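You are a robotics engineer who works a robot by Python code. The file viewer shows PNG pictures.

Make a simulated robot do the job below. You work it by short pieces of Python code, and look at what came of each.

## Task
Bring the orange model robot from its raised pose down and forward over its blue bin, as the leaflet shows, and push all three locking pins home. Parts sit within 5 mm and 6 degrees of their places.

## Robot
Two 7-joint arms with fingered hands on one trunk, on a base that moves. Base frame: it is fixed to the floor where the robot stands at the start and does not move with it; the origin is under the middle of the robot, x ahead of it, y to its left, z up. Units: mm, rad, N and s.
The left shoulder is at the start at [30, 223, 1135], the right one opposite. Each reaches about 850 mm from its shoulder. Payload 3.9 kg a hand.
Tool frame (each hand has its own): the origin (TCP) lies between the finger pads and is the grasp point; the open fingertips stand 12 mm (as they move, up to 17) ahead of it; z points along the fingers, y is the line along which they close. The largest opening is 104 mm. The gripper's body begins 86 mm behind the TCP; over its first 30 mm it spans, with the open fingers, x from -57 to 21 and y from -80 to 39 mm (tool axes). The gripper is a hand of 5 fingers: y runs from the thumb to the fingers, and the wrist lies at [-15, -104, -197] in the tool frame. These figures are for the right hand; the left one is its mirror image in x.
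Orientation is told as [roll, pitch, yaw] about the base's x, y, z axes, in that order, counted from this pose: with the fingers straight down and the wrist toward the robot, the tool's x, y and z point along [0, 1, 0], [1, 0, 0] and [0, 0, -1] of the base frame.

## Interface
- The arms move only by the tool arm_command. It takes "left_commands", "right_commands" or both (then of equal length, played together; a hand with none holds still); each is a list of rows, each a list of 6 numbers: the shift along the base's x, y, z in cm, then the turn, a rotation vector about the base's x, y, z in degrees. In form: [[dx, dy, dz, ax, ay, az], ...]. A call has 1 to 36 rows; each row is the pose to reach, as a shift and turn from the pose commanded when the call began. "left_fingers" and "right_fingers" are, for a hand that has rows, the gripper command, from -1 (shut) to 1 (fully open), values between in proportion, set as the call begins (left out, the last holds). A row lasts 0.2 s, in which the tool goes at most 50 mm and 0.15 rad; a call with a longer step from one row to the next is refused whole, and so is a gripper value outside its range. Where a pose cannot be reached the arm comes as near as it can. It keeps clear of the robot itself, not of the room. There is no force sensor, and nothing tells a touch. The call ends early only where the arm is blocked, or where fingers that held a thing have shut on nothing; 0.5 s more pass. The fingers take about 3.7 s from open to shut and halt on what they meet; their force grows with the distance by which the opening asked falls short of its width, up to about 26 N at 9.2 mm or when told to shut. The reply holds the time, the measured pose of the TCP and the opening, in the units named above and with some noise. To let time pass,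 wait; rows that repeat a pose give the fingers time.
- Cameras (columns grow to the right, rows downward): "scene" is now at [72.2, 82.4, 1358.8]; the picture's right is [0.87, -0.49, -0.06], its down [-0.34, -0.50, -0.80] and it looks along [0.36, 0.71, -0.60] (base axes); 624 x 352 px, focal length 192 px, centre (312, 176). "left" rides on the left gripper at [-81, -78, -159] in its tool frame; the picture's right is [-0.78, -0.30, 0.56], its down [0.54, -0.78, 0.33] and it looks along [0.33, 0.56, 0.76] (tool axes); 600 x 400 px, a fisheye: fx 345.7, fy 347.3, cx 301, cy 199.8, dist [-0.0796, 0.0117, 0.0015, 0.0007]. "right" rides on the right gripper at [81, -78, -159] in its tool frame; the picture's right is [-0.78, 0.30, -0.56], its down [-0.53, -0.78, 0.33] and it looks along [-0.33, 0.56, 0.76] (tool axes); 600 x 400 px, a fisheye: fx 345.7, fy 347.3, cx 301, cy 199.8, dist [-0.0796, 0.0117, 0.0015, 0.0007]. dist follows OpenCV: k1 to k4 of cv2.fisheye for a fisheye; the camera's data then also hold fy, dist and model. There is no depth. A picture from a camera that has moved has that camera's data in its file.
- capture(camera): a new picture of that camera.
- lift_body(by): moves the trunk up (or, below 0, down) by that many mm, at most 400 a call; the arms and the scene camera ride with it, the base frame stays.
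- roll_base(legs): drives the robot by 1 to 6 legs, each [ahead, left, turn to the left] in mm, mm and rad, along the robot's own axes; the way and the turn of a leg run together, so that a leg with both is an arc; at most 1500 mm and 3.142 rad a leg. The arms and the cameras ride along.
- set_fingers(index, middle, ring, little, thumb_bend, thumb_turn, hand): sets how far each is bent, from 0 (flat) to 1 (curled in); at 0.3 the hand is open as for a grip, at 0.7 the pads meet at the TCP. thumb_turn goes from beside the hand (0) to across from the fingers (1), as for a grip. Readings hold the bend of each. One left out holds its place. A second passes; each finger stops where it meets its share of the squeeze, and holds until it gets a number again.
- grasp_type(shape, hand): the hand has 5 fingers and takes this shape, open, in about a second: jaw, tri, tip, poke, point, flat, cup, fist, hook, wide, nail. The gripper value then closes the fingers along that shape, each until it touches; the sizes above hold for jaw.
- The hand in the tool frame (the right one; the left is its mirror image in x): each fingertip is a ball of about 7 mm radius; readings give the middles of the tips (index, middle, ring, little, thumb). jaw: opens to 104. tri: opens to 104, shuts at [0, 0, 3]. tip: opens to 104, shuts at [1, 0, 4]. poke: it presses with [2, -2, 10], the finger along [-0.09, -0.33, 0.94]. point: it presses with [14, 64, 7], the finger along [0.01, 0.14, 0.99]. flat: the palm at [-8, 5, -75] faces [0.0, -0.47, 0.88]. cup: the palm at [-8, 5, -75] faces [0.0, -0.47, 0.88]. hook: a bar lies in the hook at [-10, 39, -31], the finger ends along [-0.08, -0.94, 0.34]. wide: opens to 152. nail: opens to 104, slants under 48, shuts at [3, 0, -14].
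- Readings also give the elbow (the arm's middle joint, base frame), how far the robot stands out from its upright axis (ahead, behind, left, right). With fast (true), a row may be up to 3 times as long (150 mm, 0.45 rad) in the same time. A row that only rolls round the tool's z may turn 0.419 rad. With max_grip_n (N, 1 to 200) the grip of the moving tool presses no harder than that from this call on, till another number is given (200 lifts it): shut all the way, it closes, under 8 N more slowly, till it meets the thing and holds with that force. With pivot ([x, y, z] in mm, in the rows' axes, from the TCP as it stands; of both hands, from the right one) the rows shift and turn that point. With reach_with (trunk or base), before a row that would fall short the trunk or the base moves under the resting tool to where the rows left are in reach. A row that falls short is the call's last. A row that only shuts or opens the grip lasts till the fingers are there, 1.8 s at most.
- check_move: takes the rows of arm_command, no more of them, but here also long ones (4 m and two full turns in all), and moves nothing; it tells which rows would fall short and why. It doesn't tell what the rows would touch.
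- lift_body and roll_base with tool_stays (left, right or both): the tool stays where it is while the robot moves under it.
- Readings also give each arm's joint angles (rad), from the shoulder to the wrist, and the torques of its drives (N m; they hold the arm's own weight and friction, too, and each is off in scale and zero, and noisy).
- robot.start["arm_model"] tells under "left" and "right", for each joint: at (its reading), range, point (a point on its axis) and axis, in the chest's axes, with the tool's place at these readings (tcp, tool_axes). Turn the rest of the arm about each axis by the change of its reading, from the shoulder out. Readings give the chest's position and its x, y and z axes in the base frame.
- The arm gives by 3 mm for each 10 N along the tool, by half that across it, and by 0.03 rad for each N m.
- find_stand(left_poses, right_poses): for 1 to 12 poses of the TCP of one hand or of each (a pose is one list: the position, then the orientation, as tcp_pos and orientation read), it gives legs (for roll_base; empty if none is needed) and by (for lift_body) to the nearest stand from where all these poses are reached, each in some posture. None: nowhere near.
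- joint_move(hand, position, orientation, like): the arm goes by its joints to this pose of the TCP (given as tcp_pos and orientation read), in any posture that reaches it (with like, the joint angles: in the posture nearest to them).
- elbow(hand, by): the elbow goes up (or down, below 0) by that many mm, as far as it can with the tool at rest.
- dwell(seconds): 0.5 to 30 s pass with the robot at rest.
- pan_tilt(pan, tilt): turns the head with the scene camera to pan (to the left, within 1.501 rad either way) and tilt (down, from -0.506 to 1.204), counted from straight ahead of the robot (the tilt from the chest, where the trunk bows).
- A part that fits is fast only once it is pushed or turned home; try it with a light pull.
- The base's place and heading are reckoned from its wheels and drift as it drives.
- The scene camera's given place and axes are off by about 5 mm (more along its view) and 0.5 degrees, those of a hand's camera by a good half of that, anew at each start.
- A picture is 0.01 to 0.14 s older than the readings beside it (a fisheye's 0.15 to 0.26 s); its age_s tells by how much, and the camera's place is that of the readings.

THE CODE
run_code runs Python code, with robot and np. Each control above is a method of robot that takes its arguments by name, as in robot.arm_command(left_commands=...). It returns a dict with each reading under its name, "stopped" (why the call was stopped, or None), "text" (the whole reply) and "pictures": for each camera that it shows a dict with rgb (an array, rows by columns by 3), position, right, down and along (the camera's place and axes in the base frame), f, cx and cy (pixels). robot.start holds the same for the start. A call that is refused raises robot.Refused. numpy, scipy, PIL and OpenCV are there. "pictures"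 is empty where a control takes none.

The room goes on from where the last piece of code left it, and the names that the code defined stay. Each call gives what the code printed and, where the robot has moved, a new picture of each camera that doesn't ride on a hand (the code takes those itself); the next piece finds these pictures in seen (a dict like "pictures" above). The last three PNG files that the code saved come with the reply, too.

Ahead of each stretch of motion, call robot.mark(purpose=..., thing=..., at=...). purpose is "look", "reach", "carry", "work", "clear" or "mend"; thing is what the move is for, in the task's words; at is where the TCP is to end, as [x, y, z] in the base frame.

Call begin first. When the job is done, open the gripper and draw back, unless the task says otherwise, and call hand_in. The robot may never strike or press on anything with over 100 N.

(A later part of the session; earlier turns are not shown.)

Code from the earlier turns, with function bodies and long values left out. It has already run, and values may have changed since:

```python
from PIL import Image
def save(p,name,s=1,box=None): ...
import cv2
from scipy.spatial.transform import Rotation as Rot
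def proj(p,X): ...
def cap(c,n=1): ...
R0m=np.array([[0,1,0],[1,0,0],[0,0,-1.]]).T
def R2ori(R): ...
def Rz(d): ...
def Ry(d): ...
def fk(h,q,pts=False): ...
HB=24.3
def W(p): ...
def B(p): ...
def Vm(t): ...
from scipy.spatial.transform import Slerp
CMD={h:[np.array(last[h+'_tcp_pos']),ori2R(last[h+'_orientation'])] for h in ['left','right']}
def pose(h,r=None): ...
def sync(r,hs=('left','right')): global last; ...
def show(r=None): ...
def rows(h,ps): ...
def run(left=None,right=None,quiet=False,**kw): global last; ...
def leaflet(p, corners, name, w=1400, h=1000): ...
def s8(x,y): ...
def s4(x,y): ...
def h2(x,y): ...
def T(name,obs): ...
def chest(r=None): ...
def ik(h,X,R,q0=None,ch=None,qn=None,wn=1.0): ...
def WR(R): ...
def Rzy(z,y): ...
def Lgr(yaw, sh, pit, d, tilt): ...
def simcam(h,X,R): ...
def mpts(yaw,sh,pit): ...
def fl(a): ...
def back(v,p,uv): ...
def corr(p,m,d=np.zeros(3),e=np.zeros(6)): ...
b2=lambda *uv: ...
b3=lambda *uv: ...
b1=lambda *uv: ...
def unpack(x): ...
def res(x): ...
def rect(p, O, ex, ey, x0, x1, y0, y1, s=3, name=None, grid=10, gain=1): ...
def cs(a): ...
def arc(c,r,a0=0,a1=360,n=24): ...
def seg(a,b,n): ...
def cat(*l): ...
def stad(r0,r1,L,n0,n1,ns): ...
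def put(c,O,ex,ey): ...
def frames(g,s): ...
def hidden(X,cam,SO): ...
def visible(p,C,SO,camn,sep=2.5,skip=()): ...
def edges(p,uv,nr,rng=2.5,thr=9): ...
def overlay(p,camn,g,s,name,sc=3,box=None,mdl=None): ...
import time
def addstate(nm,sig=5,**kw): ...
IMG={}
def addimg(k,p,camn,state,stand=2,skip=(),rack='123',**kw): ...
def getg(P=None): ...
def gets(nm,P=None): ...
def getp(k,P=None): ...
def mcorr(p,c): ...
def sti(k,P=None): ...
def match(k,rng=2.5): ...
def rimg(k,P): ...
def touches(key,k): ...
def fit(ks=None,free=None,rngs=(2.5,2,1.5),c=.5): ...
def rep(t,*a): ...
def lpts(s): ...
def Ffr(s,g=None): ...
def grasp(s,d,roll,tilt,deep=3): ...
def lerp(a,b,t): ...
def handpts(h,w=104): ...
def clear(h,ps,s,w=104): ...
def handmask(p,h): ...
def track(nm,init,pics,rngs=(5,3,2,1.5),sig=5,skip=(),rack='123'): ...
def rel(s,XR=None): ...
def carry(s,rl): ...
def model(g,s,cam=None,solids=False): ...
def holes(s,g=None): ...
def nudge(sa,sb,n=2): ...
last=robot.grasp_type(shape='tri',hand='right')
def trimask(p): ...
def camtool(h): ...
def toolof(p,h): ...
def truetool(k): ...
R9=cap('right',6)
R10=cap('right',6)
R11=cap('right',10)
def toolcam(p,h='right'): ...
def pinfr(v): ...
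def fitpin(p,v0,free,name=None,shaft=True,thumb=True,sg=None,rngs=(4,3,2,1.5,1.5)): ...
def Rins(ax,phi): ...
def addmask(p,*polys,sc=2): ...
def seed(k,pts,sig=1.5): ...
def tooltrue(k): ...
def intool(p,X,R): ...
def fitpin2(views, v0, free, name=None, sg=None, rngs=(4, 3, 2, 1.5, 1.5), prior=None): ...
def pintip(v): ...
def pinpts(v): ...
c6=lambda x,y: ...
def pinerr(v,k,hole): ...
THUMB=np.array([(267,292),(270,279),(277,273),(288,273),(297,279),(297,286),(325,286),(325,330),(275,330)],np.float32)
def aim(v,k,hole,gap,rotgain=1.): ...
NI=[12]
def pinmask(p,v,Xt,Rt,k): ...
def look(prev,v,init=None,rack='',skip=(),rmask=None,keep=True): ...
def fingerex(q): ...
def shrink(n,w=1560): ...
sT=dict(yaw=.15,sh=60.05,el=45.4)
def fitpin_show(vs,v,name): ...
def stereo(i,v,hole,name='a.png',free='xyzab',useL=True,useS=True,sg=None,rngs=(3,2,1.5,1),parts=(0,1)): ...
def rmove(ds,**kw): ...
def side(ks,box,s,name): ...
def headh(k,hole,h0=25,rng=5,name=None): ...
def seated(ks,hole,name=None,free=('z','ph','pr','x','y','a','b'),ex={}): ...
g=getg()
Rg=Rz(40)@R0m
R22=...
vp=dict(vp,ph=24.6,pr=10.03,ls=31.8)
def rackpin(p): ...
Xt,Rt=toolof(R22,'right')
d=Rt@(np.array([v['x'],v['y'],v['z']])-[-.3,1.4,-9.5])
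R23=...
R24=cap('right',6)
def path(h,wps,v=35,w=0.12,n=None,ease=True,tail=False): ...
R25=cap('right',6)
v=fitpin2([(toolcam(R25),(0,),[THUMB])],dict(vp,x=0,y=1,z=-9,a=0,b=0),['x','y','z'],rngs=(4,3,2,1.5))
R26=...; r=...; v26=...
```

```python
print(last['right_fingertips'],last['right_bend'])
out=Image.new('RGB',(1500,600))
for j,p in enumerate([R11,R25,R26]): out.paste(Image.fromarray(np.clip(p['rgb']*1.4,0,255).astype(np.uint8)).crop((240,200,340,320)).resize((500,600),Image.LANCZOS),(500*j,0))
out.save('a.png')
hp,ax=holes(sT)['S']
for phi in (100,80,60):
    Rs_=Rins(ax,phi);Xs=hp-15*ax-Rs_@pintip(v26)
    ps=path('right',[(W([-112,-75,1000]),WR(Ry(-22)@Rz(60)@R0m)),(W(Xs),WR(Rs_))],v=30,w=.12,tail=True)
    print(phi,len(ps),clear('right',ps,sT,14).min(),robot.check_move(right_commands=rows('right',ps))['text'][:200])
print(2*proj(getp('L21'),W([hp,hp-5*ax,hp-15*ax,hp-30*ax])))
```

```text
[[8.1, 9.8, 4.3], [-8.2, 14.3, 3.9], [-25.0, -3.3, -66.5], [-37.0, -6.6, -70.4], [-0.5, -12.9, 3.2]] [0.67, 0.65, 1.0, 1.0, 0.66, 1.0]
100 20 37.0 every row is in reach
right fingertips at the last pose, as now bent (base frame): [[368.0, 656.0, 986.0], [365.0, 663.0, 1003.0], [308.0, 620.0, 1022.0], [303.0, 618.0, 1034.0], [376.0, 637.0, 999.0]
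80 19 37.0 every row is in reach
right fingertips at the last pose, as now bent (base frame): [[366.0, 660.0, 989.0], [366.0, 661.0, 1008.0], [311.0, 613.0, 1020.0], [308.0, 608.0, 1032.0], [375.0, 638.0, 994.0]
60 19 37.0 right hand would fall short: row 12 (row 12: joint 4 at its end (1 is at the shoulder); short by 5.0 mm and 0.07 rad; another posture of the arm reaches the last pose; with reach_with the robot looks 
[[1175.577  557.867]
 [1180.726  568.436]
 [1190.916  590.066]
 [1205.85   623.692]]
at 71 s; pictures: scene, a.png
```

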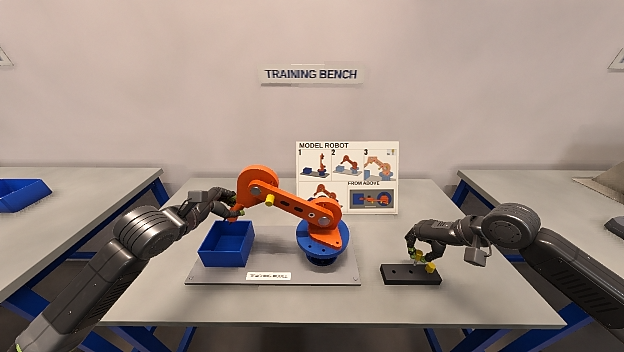

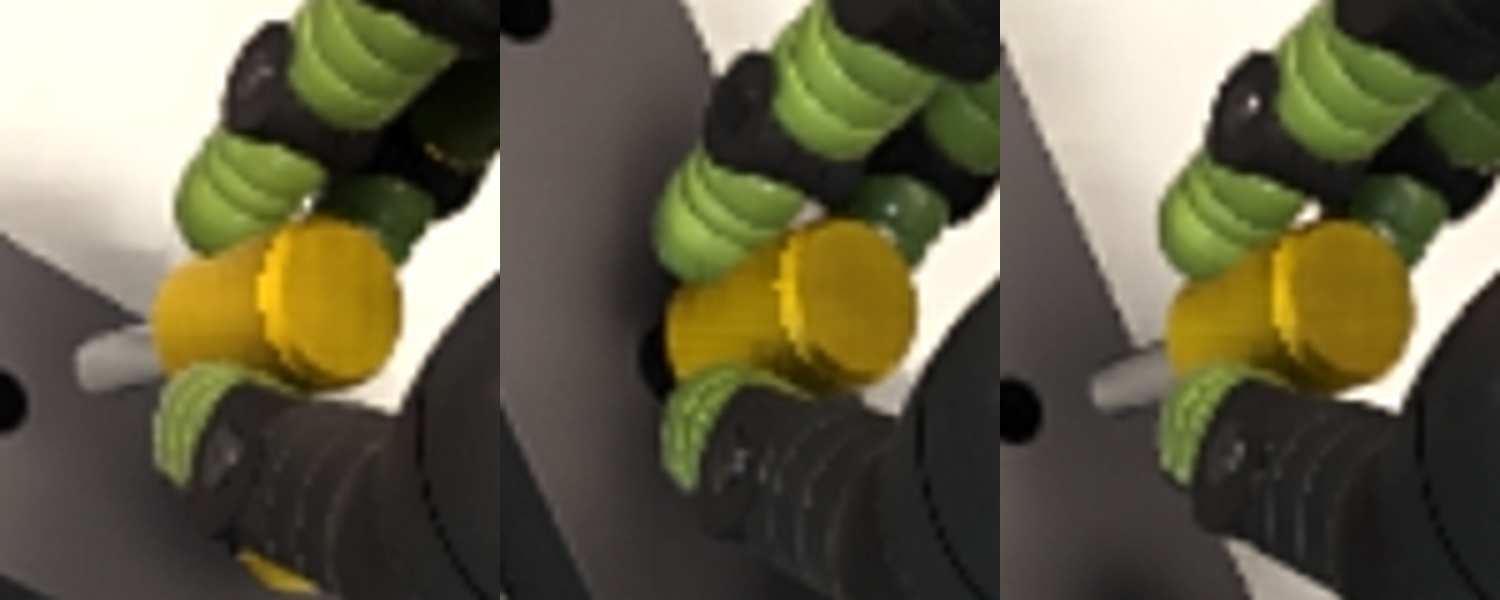

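```python
v26=fitpin2([(toolcam(R26),(0,1),[THUMB])],dict(v26,z=-11,x=-2.5,y=2.8),list('xyzab'),sg=dict(z=.3))
Rs_=Rins(ax,95);a=Rs_@pinfr(v26)[1];Rs_=Rot.from_rotvec(np.cross(a,ax)).as_matrix()@Rs_;Xs=hp-12*ax-Rs_@pintip(v26)+[0,1,0]
ps=path('right',[(W([-112,-75,1000]),WR(Ry(-22)@Rz(60)@R0m)),(W(Xs),WR(Rs_))],v=30,w=.12,tail=True)
c=robot.check_move(right_commands=rows('right',ps))['text'];print(c[:100],[B(X+R@pintip(v26)).round() for X,R in ps[::2]])
if c.startswith('every'):
    r=run(right=ps);print(r['right_fingertips'])
    NI[0]=29;i=look(21,v26,skip=('holeE','ringE'));v30=stereo(i,v26,'S')
    overlay(getp('R30'),'right',getg(),sti('R30'),'b.png',2,(0,0,600,400))
```

```text
x=-2.30(0.26) y=2.72(0.28) z=-10.91(0.33) a=-1.12(0.38) b=-2.44(0.46) tip [-3.4   0.32 45.43] res 0.3
every row is in reach
right fingertips at the last pose, as now bent (base frame): [[371.0, 660.0, 9 [array([ -88., -252.,  866.]), array([ -89., -209.,  888.]), array([ -90., -161.,  914.]), array([ -91., -105.,  944.]), array([-85., -67., 962.]), array([-73., -47., 969.]), array([-63., -27., 977.]), array([-57.,  -8., 985.]), array([-52.,   9., 993.]), array([-50.,  25., 999.])]
STOPPED time: 75.4
left_tcp_pos: [367.8, 872.3, 994.6]
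left_orientation: [-0.72, -0.261, 0.771]
left_width: 17.9
left_shape: jaw
left_bend: [0.65, 0.62, 0.57, 0.63, 0.65, 1.0]
left_fingertips: [[-7.6, 13.4, 3.7], [9.9, 18.1, 3.0], [25.9, 24.6, 0.8], [42.9, 17.8, -11.9], [-0.4, -13.0, 1.6]]
left_joint angles: [0.565, 0.801, -0.312, 2.176, 0.623, -1.14, 1.236]
left_joint torques: [16.51, 5.1, 6.09, 2.76, -0.61, 1.21, 0.29]
left_elbow: [-76.8, 947.1, 941.9]
right_tcp_pos: [373.1, 649.9, 996.4]
right_orientation: [-1.546, 0.089, 2.042]
right_width: 0.0
right_shape: tri
right_bend: [0.69, 0.7, 0.95, 0.96, 
t 75.4 stopped stopped in row 20 (right hand): the held thing left the tool; the commanded pose is now the measured one base [-30.1, 472.4, 0.429] chest [-37.5, 466.6, 1138.3]
left B [ -7.3 227.4 994.6] rpyB [-41.3 -15.   19.9] w 17.9 q [ 0.56  0.8  -0.31  2.18  0.62 -1.14  1.24] elbB [-382.  479.  942.]
right B [-93.9  22.6 996.4] rpyB [-88.6   5.1  92.7] w 0.0 q [ 0.83  0.64 -1.22  2.4  -0.23 -0.94 -0.52] elbB [-309. -379.  941.]
[[9.0, 4.8, 4.6], [-10.0, 5.7, 4.1], [-24.4, -6.6, -55.5], [-36.0, -8.6, -61.6], [-0.5, -5.9, 3.6]]
{'R30': (266, 0.42), 'L30': (264, 0.17), 'S30': (297, 0.18)}
t30.yaw=0.29(0.08), t30.sh=59.22(0.07), t30.el=44.32(0.14)
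e [-0.4 -3.7 -2.8 -0.8  0.5 -1.4]
x=-2.52(0.31) y=3.34(0.33) z=-11.29(0.21) a=0.10(0.50) b=-2.06(0.48) tip [-2.42  1.31 45.07] res 0.09
tip-hole [-13.31   1.63  -2.47] axis err deg [-0.02  0.29 -1.59] tcp true-cmd [-2.  -0.   0.3]
at 76 s; pictures: scene, a.png, b.png
```

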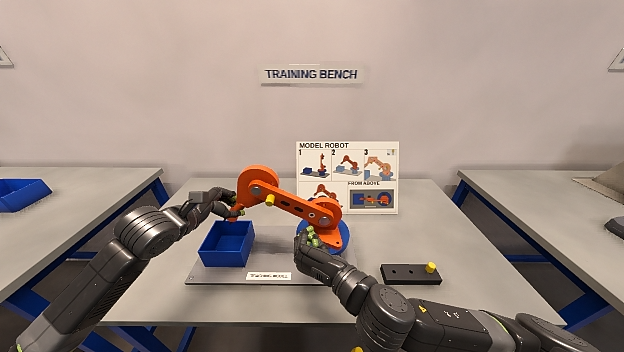

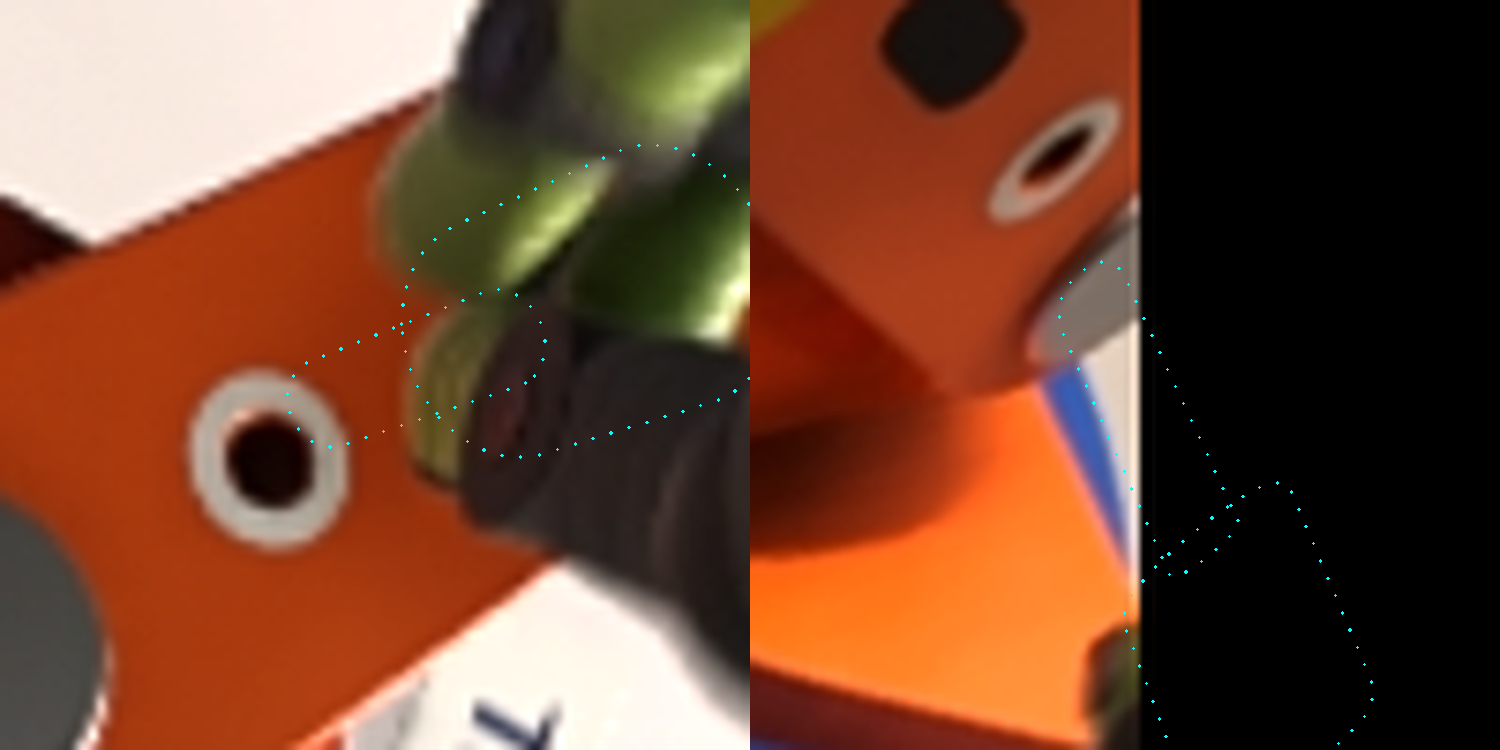

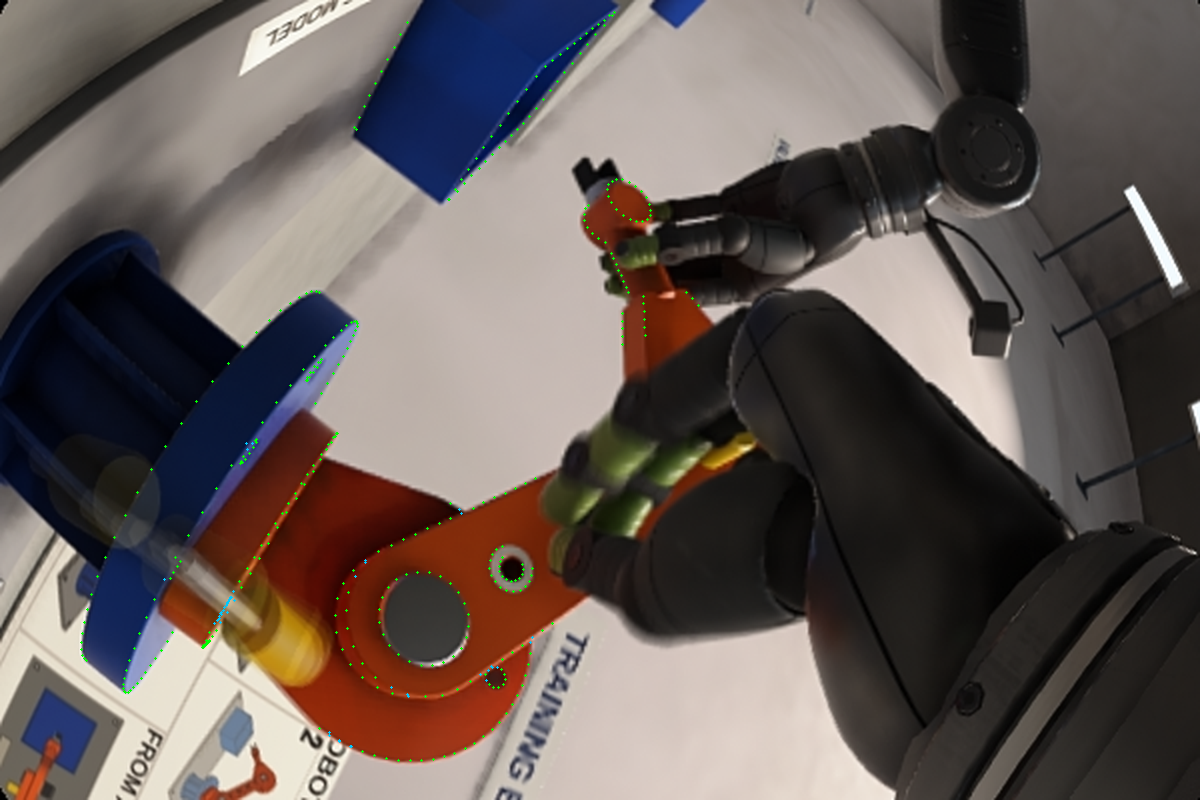

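```python
robot.mark(purpose='mend',thing='second locking pin',at=last['right_tcp_pos'])
time.sleep(2.4)
Sx=cap('scene',1);Rx_=cap('right',1);Lx=cap('left',1)
save(Sx,'a.png',2.4);save(Rx_,'b.png',1.5);save(Lx,'c.png',1.5)
```

```text
at 79 s; pictures: a.png, b.png, c.png
```

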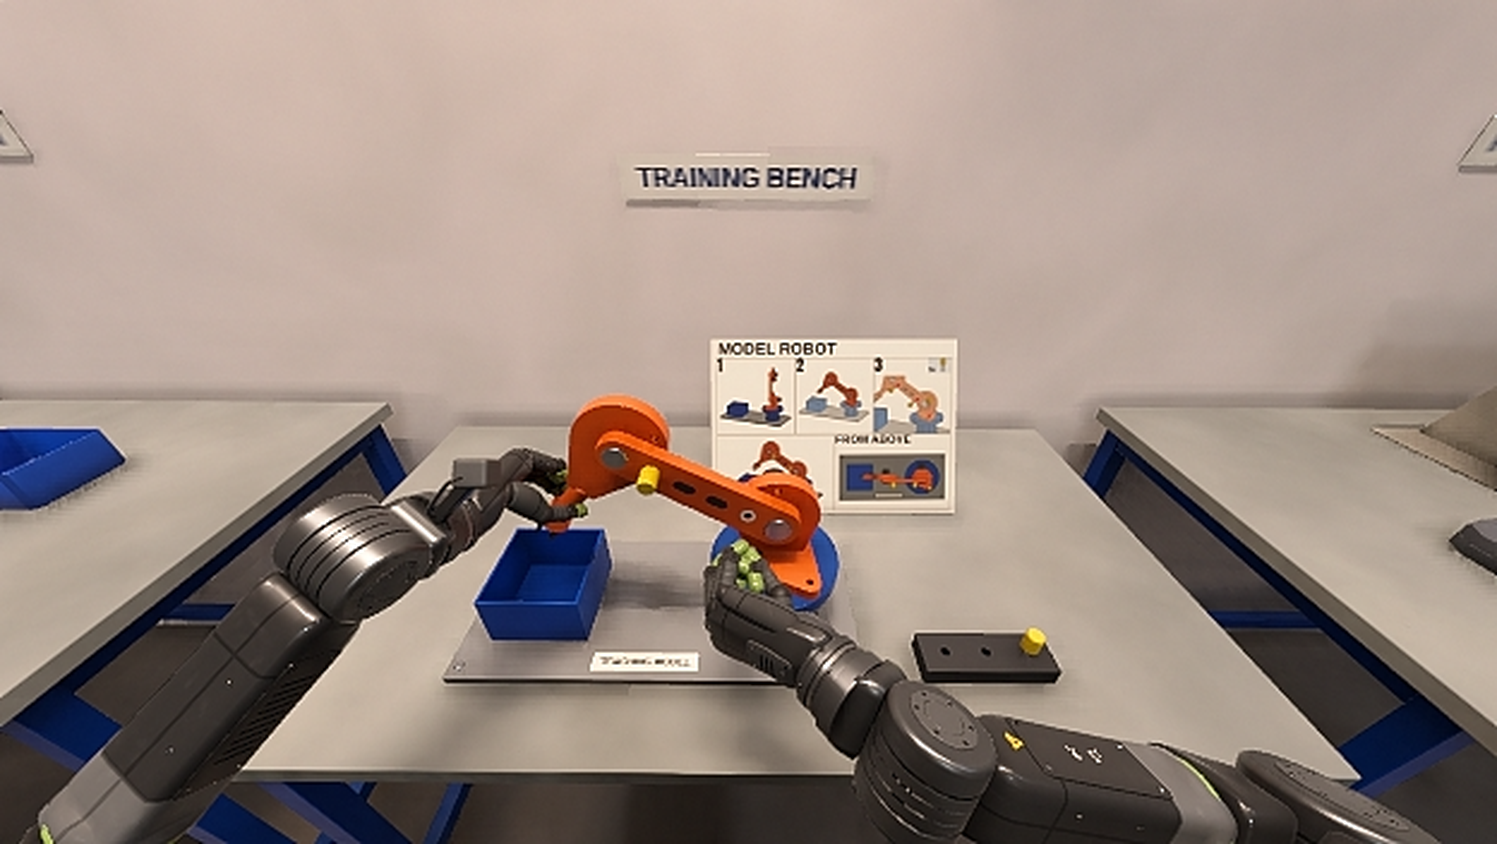

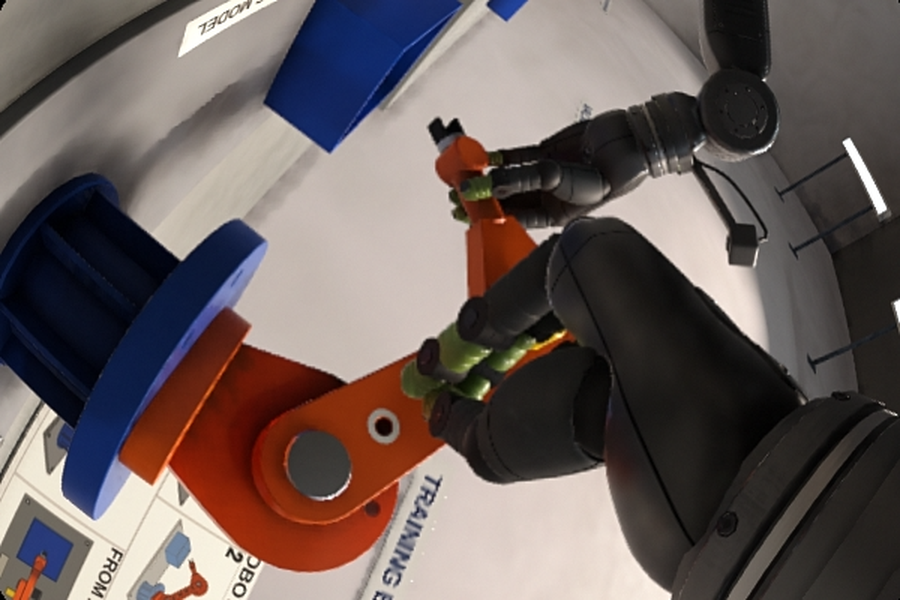

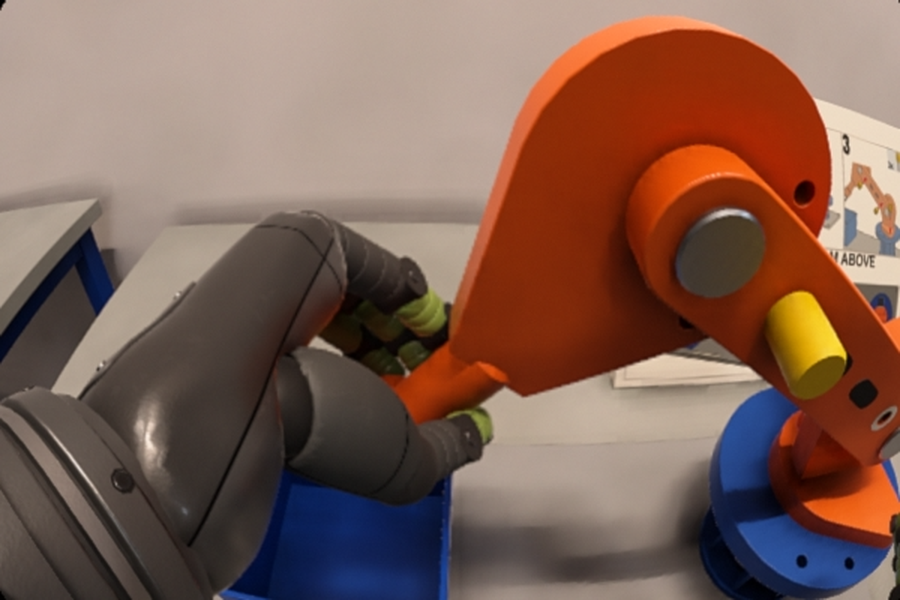

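```python
robot.mark(purpose='look',thing='fallen locking pin',at=last['right_tcp_pos'])
last=robot.pan_tilt(pan=0,tilt=1.2)
Sx=cap('scene',4);save(Sx,'a.png',2.4)
def yellow(p):
    a=p['rgb'].astype(float);m=((a[...,0]>1.8*a[...,2]+15)&(a[...,1]>1.6*a[...,2]+12)&(a[...,1]>.62*a[...,0])&(a[...,1]<.98*a[...,0])).astype(np.uint8)
    n,l,st_,c=cv2.connectedComponentsWithStats(m);return [(c[i].round(1).tolist(),int(st_[i,4])) for i in range(1,n) if st_[i,4]>=2]
print(yellow(Sx))
```

```text
[([258.0, 12.6], 181), ([211.7, 15.5], 35), ([210.5, 27.0], 2), ([387.1, 32.0], 7), ([398.7, 31.3], 3), ([224.8, 36.5], 4), ([230.2, 38.5], 4), ([307.6, 56.0], 5), ([314.0, 59.9], 7), ([298.0, 60.5], 2), ([430.0, 105.3], 78), ([414.3, 126.2], 13), ([477.2, 138.5], 6), ([476.0, 160.5], 2), ([529.5, 162.0], 2)]
at 80 s; pictures: scene, a.png
```

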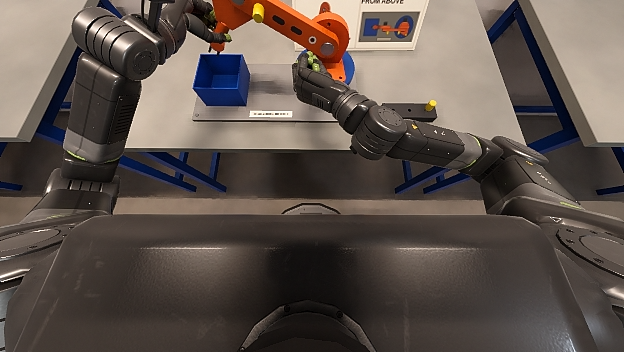

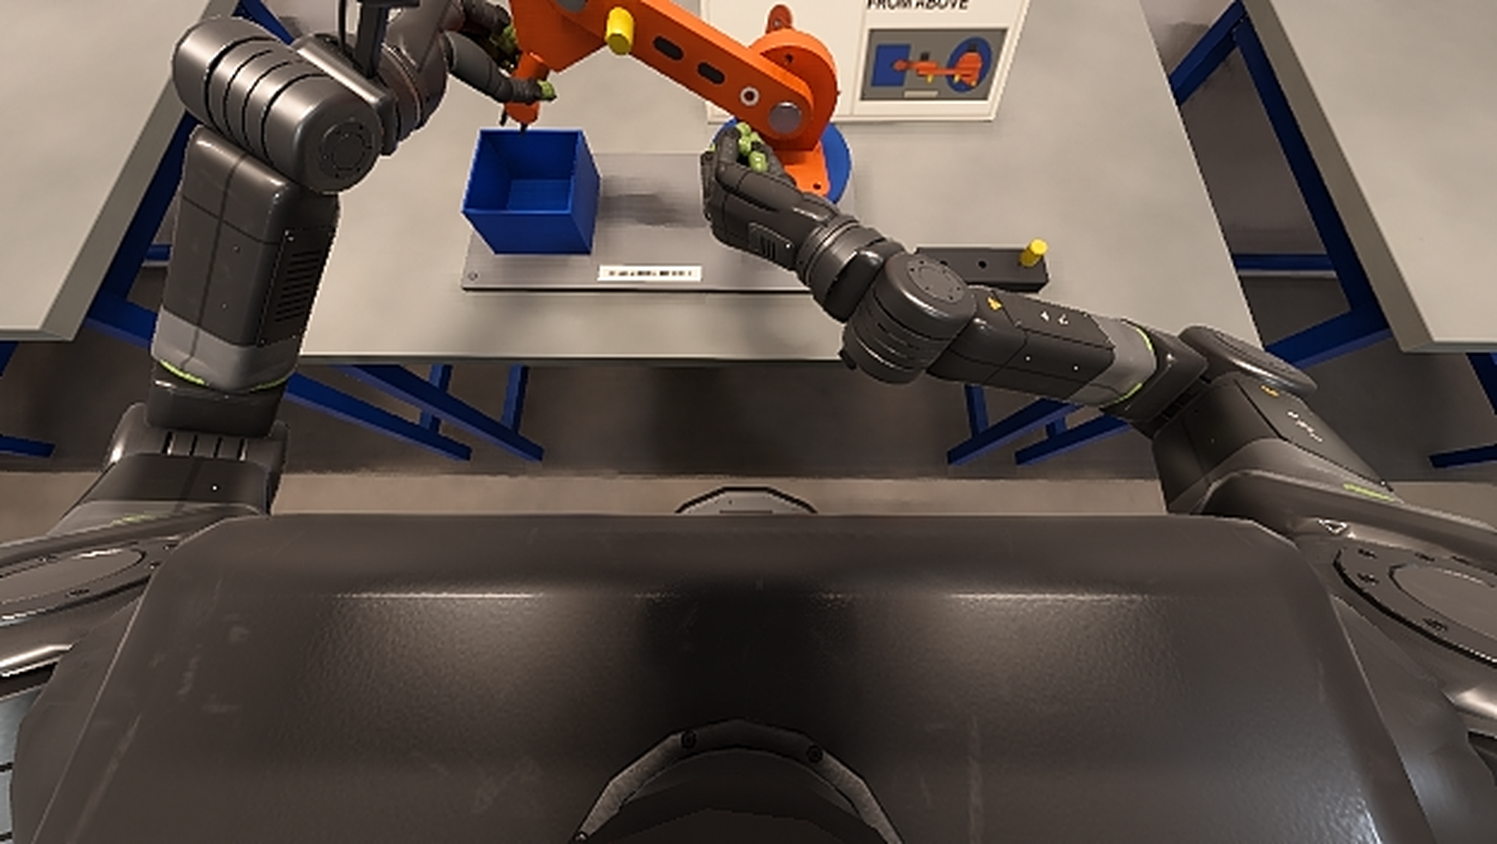

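```python
sync(last,['right'])
Pg3=np.array([g['p3u'],g['p3v'],850.0])-Rg@[0,1.2,0]
ps=path('right',[(W([-120,-75,1000]),WR(Ry(-22)@Rz(60)@R0m)),(W(Pg3+[0,0,65]),WR(Rg)),(W(Pg3+[0,0,30]),None)],v=32,w=.12,tail=True)
c=robot.check_move(right_commands=rows('right',ps))['text'];print(c[:150],clear('right',ps,sT,46))
if c.startswith('every'):
    robot.mark(purpose='reach',thing='third locking pin',at=fl(W(Pg3)))
    r=run(right=ps,right_fingers=-0.2)
    R31=cap('right',8);save(R31,'b.png',2);print(yellow(R31));v=rackpin(R31)
    Sx=cap('scene',4);save(Sx,'a.png',2.4)
```

```text
every row is in reach
right fingertips at the last pose, as now bent (base frame): [[509.0, 345.0, 877.0], [528.0, 338.0, 877.0], [536.0, 321.0, 942.0 [ 45.  45.  44.  43.  42.  40.  39.  38.  36.  37.  37.  43.  48.  66.  82. 102. 127. 152. 176. 190. 190. 190.]
t 85.3 stopped None base [-30.1, 472.4, 0.429] chest [-37.4, 464.8, 1137.8]
left B [ -9.5 225.3 992.8] rpyB [-41.  -15.2  19.9] w 17.5 q [ 0.56  0.8  -0.31  2.18  0.61 -1.14  1.24] elbB [-381.  480.  939.]
right B [ -92.4 -323.3  881. ] rpyB [ 0.   0.  39.8] w 39.8 q [ 0.4   1.22 -0.27  1.9   1.46 -1.13 -0.3 ] elbB [-445. -505. 1031.]
[([360.4, 13.6], 11), ([509.6, 59.0], 25), ([508.4, 87.2], 20), ([563.3, 104.7], 26), ([523.9, 107.0], 37), ([413.9, 110.4], 38), ([427.6, 135.9], 29), ([432.7, 156.7], 18), ([268.0, 268.2], 1199)]
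x=0.21(0.32) y=4.59(0.32) z=22.06(0.77) tip [ 0.21  4.59 78.46] res 0.24
at 86 s; pictures: scene, b.png, a.png
```

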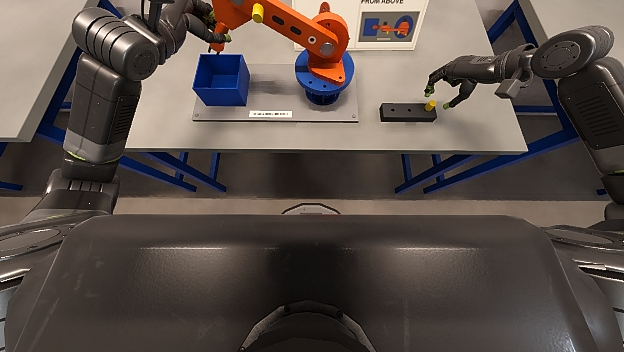

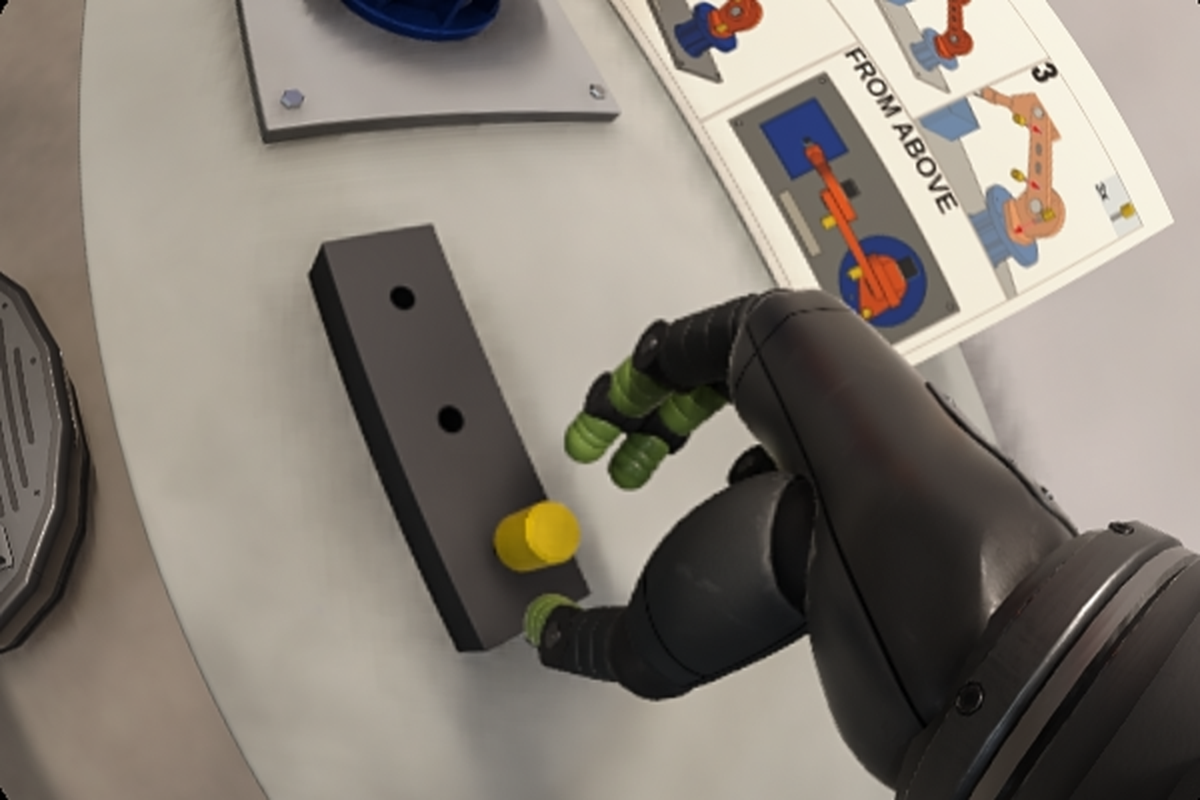

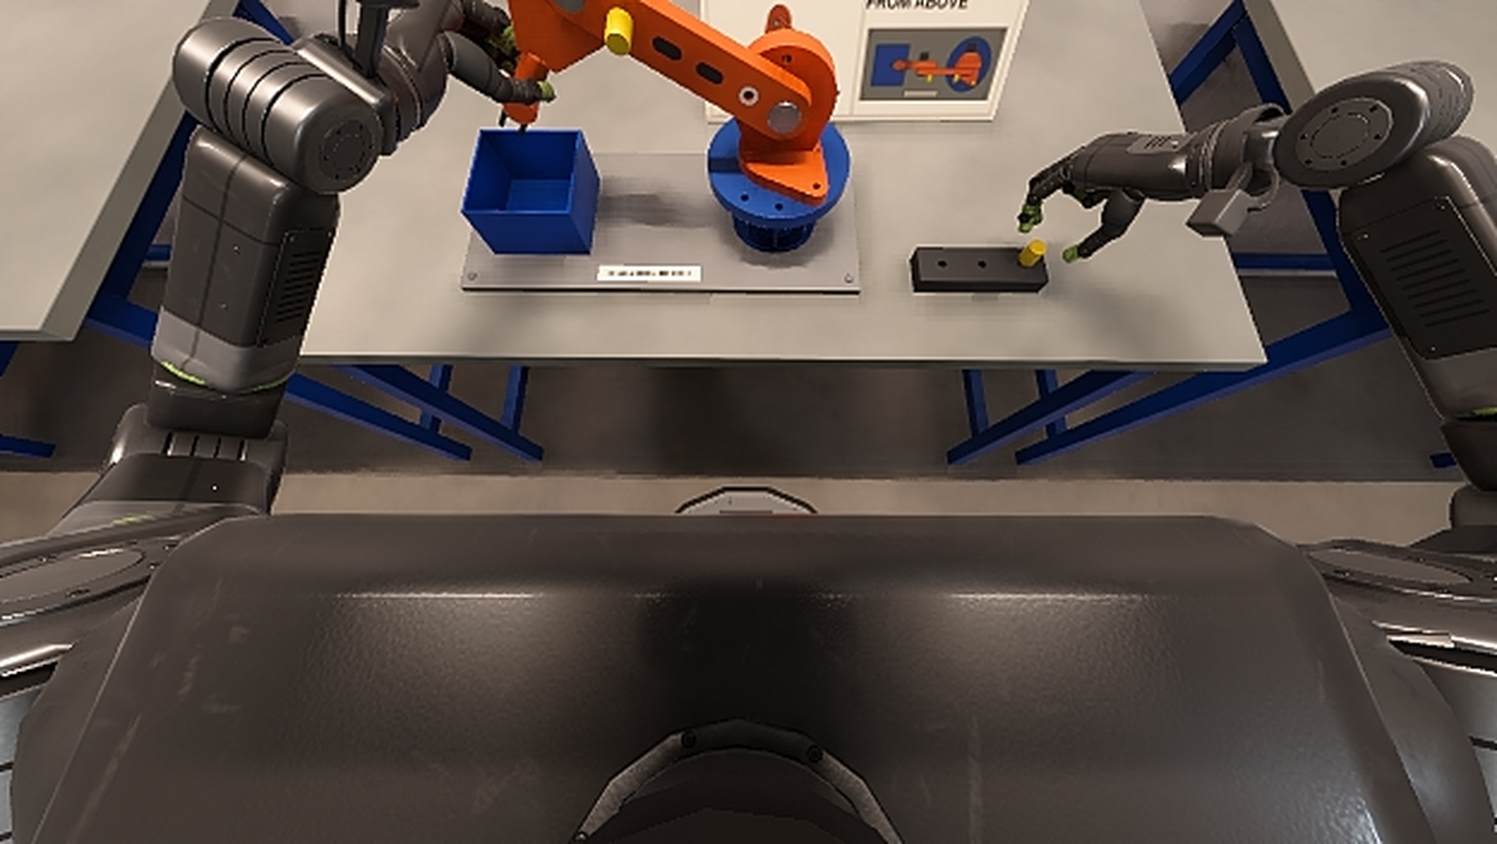

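```python
Xt,Rt=toolof(R31,'right');d=Rt@(np.array([v['x'],v['y'],v['z']])-[0.2,1.6,-10]);print(Rz(-HB)@d,Rz(-HB)@(Xt-CMD['right'][0]))
Xg=CMD['right'][0]+d+.3*(Xt-CMD['right'][0])*[1,1,0]
r=run(right=path('right',[(Xg+[0,0,16],None),(Xg,None)],v=11,tail=True),right_fingers=-0.45)
last=robot.pan_tilt(pan=0,tilt=0.5)
R32=cap('right',6);v=rackpin(R32);print(last['right_fingertips'])
out=Image.new('RGB',(1200,720))
for j,p in enumerate([R9,R32]): out.paste(Image.fromarray(np.clip(p['rgb']*1.4,0,255).astype(np.uint8)).crop((240,200,340,320)).resize((600,720),Image.LANCZOS),(600*j,0))
out.save('a.png')
for z in (10,20,30,45,60,100):
    print(z,robot.find_stand(right_poses=[fl([*W([-400,-300,z]),*R2ori(WR(Ry(25)@R0m))])])['text'][:200])
```

```text
[  2.286   1.874 -32.061] [-0.549 -2.774  1.894]
t 86.9 stopped None base [-30.1, 472.4, 0.429] chest [-37.3, 464.8, 1137.9]
left B [ -9.5 225.4 993. ] rpyB [-41.  -15.2  19.9] w 17.5 q [ 0.56  0.8  -0.32  2.18  0.61 -1.14  1.24] elbB [-381.  480.  939.]
right B [ -88.9 -321.8  849.4] rpyB [ 0.   0.1 39.8] w 27.8 q [ 0.36  1.18 -0.3   1.88  1.41 -1.08 -0.33] elbB [-444. -499. 1017.]
x=-0.38(0.27) y=1.08(0.27) z=-9.00(0.53) tip [-0.38  1.08 47.4 ] res 0.2
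[[9.2, 22.1, 4.6], [-9.0, 21.2, 4.2], [-24.2, -6.9, -55.8], [-37.3, -7.4, -61.7], [1.0, -22.4, 2.8]]
10 legs: None
by: None
20 legs: None
by: None
30 legs: None
by: None
45 legs: None
by: None
60 legs: None
by: None
100 legs: []
by: -200.0
at 89 s; pictures: scene, a.png
```

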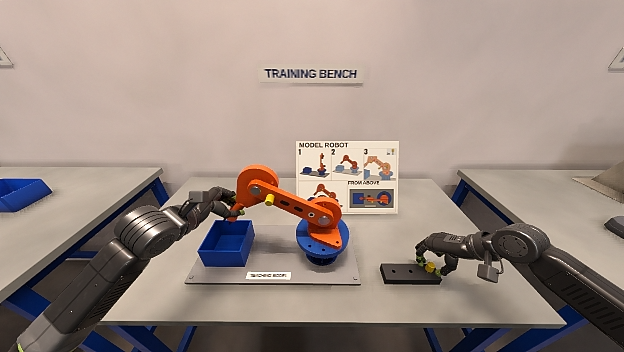

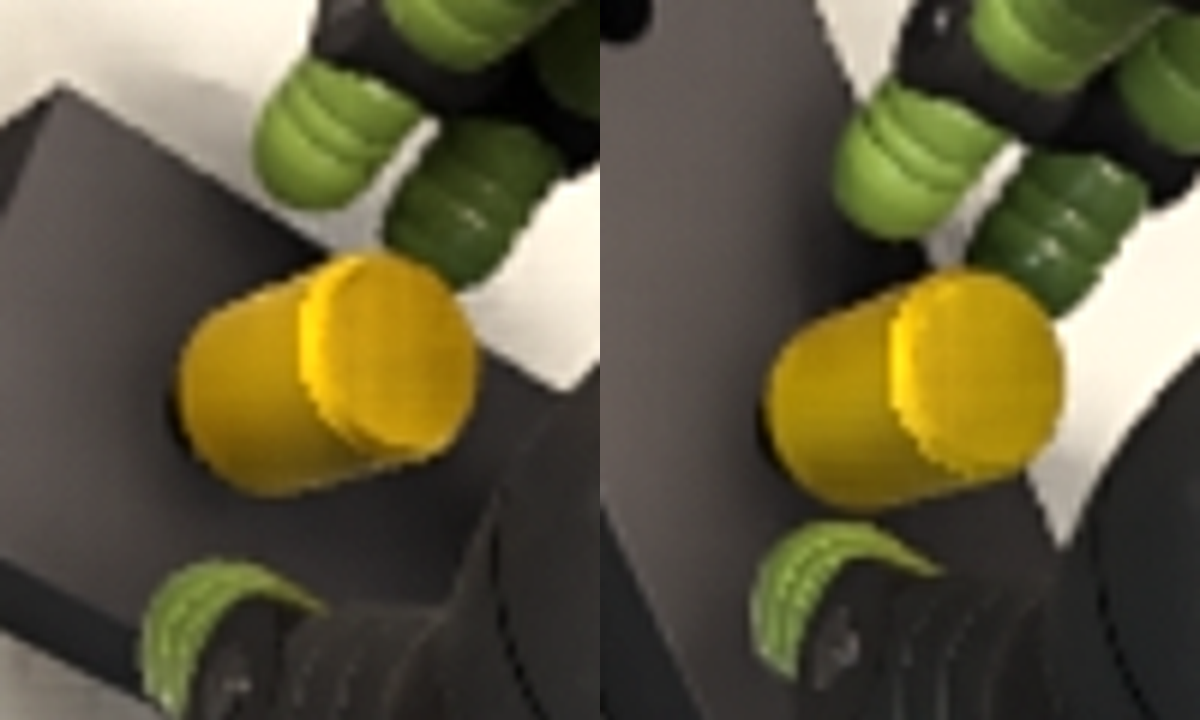

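```python
r=run(right=[tuple(CMD['right'])],right_fingers=-0.808);print(r['right_fingertips'],r['right_bend'])
R33=cap('right',6);v33=fitpin2([(toolcam(R33),(0,),[THUMB])],v,['x','y','z'],rngs=(4,3,2,1.5),sg=dict(z=.3))
def grips(ps,name='a.png'):
    out=Image.new('RGB',(500*len(ps),600))
    for j,p in enumerate(ps): out.paste(Image.fromarray(np.clip(p['rgb']*1.4,0,255).astype(np.uint8)).crop((240,200,340,320)).resize((500,600),Image.LANCZOS),(500*j,0))
    out.save(name)
grips([R10,R25,R33])
```

```text
t 91.5 stopped None base [-30.1, 472.4, 0.429] chest [-37.3, 464.7, 1137.8]
left B [ -9.4 225.2 993.1] rpyB [-41.  -15.2  19.9] w 17.5 q [ 0.56  0.8  -0.32  2.18  0.61 -1.14  1.24] elbB [-381.  480.  939.]
right B [ -88.8 -322.   849.6] rpyB [ 0.   0.  39.8] w 12.8 q [ 0.37  1.18 -0.3   1.88  1.41 -1.08 -0.33] elbB [-444. -499. 1017.]
[[9.0, 12.7, 4.0], [-9.1, 11.2, 3.6], [-24.4, -7.0, -59.3], [-36.5, -8.6, -65.9], [1.6, -14.1, 3.1]] [0.65, 0.66, 0.98, 1.0, 0.65, 1.0]
x=-0.74(0.18) y=2.42(0.20) z=-8.99(0.29) tip [-0.74  2.42 47.41] res 0.38
at 92 s; pictures: scene, a.png
```

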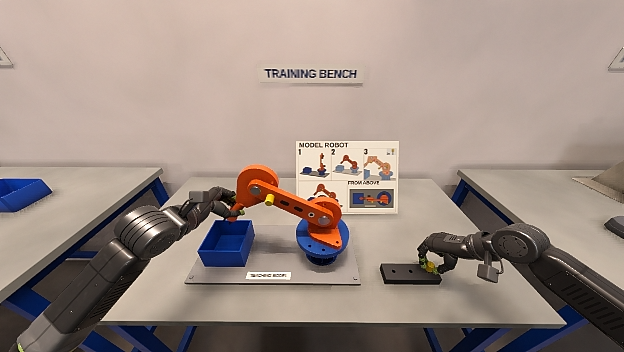

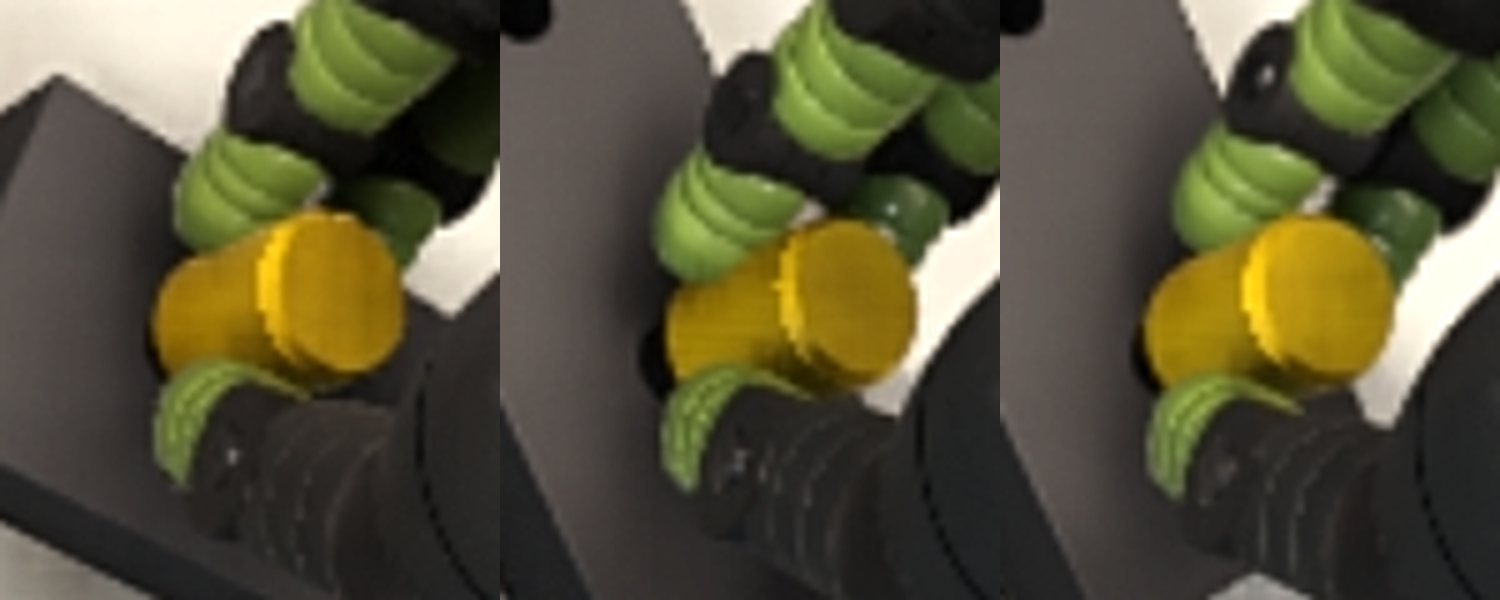

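```python
hp,ax=holes(sT)['S']
robot.mark(purpose='carry',thing='third locking pin',at=fl(W(hp-15*ax)))
r=run(right=path('right',[(CMD['right'][0]+[0,0,50],None)],v=11));print(r['right_fingertips'])
R34=cap('right',8);v34=fitpin2([(toolcam(R34),(0,1),[THUMB])],v33,list('xyzab'),rngs=(5,4,3,2,1.5),sg=dict(z=.3));grips([R11,R33,R34])
```

```text
t 93.2 stopped None base [-30.1, 472.4, 0.429] chest [-37.2, 464.6, 1137.8]
left B [ -9.4 225.1 993.1] rpyB [-40.7 -15.2  19.9] w 17.5 q [ 0.56  0.8  -0.32  2.18  0.61 -1.14  1.24] elbB [-381.  480.  939.]
right B [ -88.3 -321.   900. ] rpyB [-0.1  0.  39.8] w 12.9 q [ 0.47  1.21 -0.28  1.91  1.46 -1.18 -0.27] elbB [-437. -504. 1036.]
[[9.0, 12.7, 4.0], [-9.1, 11.2, 3.6], [-24.7, -5.9, -64.9], [-37.2, -5.3, -71.1], [-0.4, -15.0, 3.2]]
x=-0.81(0.24) y=2.66(0.23) z=-9.03(0.29) a=-0.44(0.44) b=-1.02(0.39) tip [-1.24  1.65 47.36] res 0.18
at 93 s; pictures: scene, a.png
```

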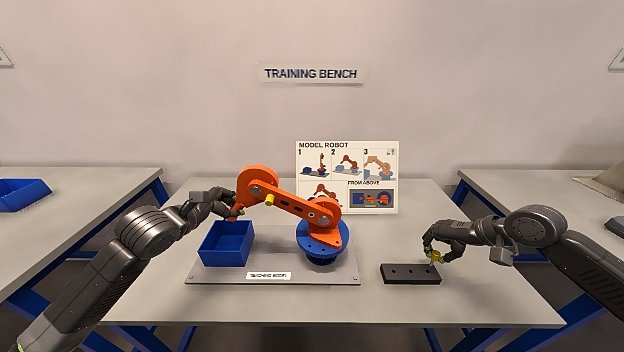

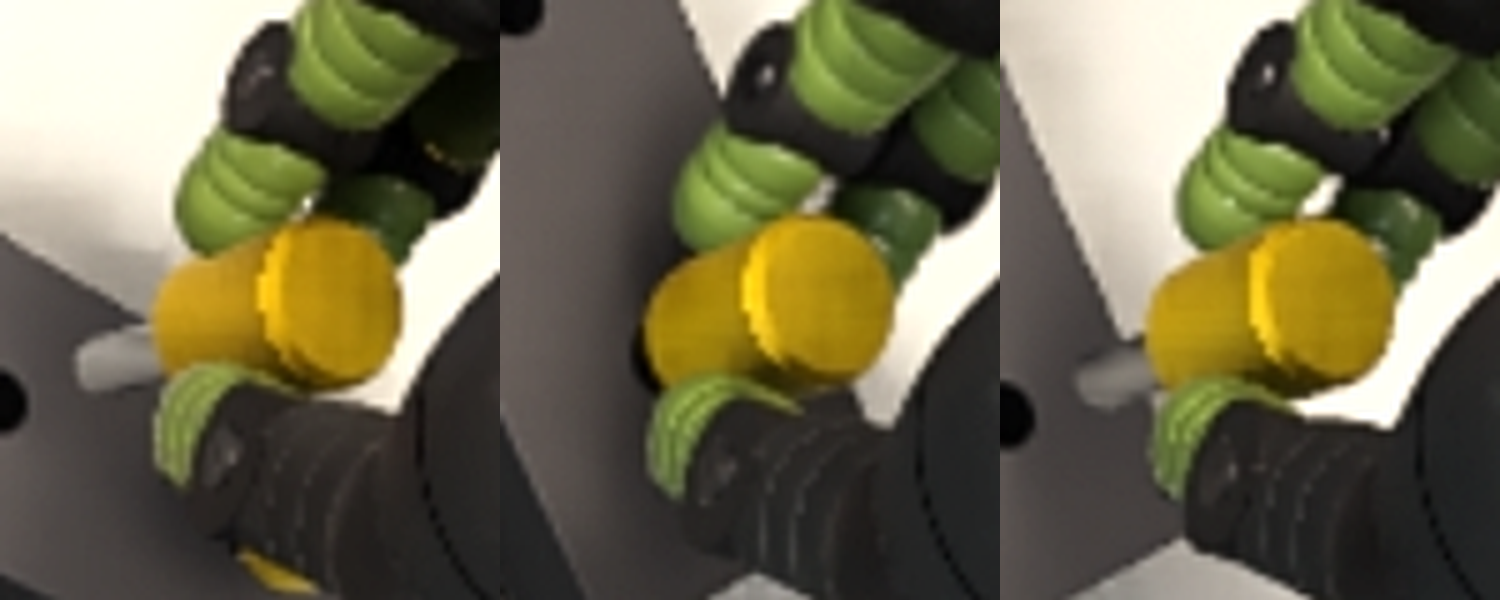

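```python
Rs_=Rins(ax,95);a=Rs_@pinfr(v34)[1];Rs_=Rot.from_rotvec(np.cross(a,ax)).as_matrix()@Rs_;Xs=hp-10*ax-Rs_@pintip(v34)+[0,.5,0]
ps=path('right',[(W([-112,-75,1000]),WR(Ry(-22)@Rz(60)@R0m)),(W(Xs),WR(Rs_))],v=32,w=.12,tail=True)
c=robot.check_move(right_commands=rows('right',ps))['text'];print(c[:30],clear('right',ps,sT,14).min())
if c.startswith('every'):
    r=run(right=ps);print(r['right_fingertips'])
    NI[0]=34;i=look(30,v34,skip=('holeE','ringE','ed*','capE','eh*'));v35=stereo(i,v34,'S',sg=dict(z=.7))
    grips([R33,R34,IMG['R35']['p']],'b.png')
```

```text
every row is in reach
right fi 36.0
t 98.0 stopped None base [-30.1, 472.4, 0.429] chest [-37.3, 465.6, 1136.5]
left B [ -9.5 225.4 993. ] rpyB [-41.  -15.2  19.6] w 17.1 q [ 0.56  0.8  -0.32  2.18  0.62 -1.14  1.23] elbB [-381.  480.  939.]
right B [ -94.9   23.2 1000.2] rpyB [-89.7   4.9  91.3] w 12.7 q [ 0.83  0.63 -1.23  2.41 -0.27 -0.97 -0.51] elbB [-309. -372.  940.]
[[9.0, 12.7, 4.0], [-9.1, 11.2, 3.6], [-25.2, -3.5, -64.5], [-37.2, -5.3, -71.1], [-0.4, -15.0, 3.2]]
{'R35': (256, 0.4), 'L35': (134, 0.15), 'S35': (228, 0.27)}
t35.yaw=0.37(0.15), t35.sh=59.49(0.09), t35.el=44.32(5.00)
e [-0.4 -2.8 -3.1  0.  -0.2 -0.6]
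x=-0.70(0.23) y=2.39(0.24) z=-9.61(0.25) a=0.51(0.37) b=-0.88(0.35) tip [-0.19  1.52 46.78] res 0.31
tip-hole [-12.29   0.16  -0.94] axis err deg [-0.01  0.01 -0.94] tcp true-cmd [-1.8 -0.5  0.4]
at 98 s; pictures: scene, a.png, b.png
```

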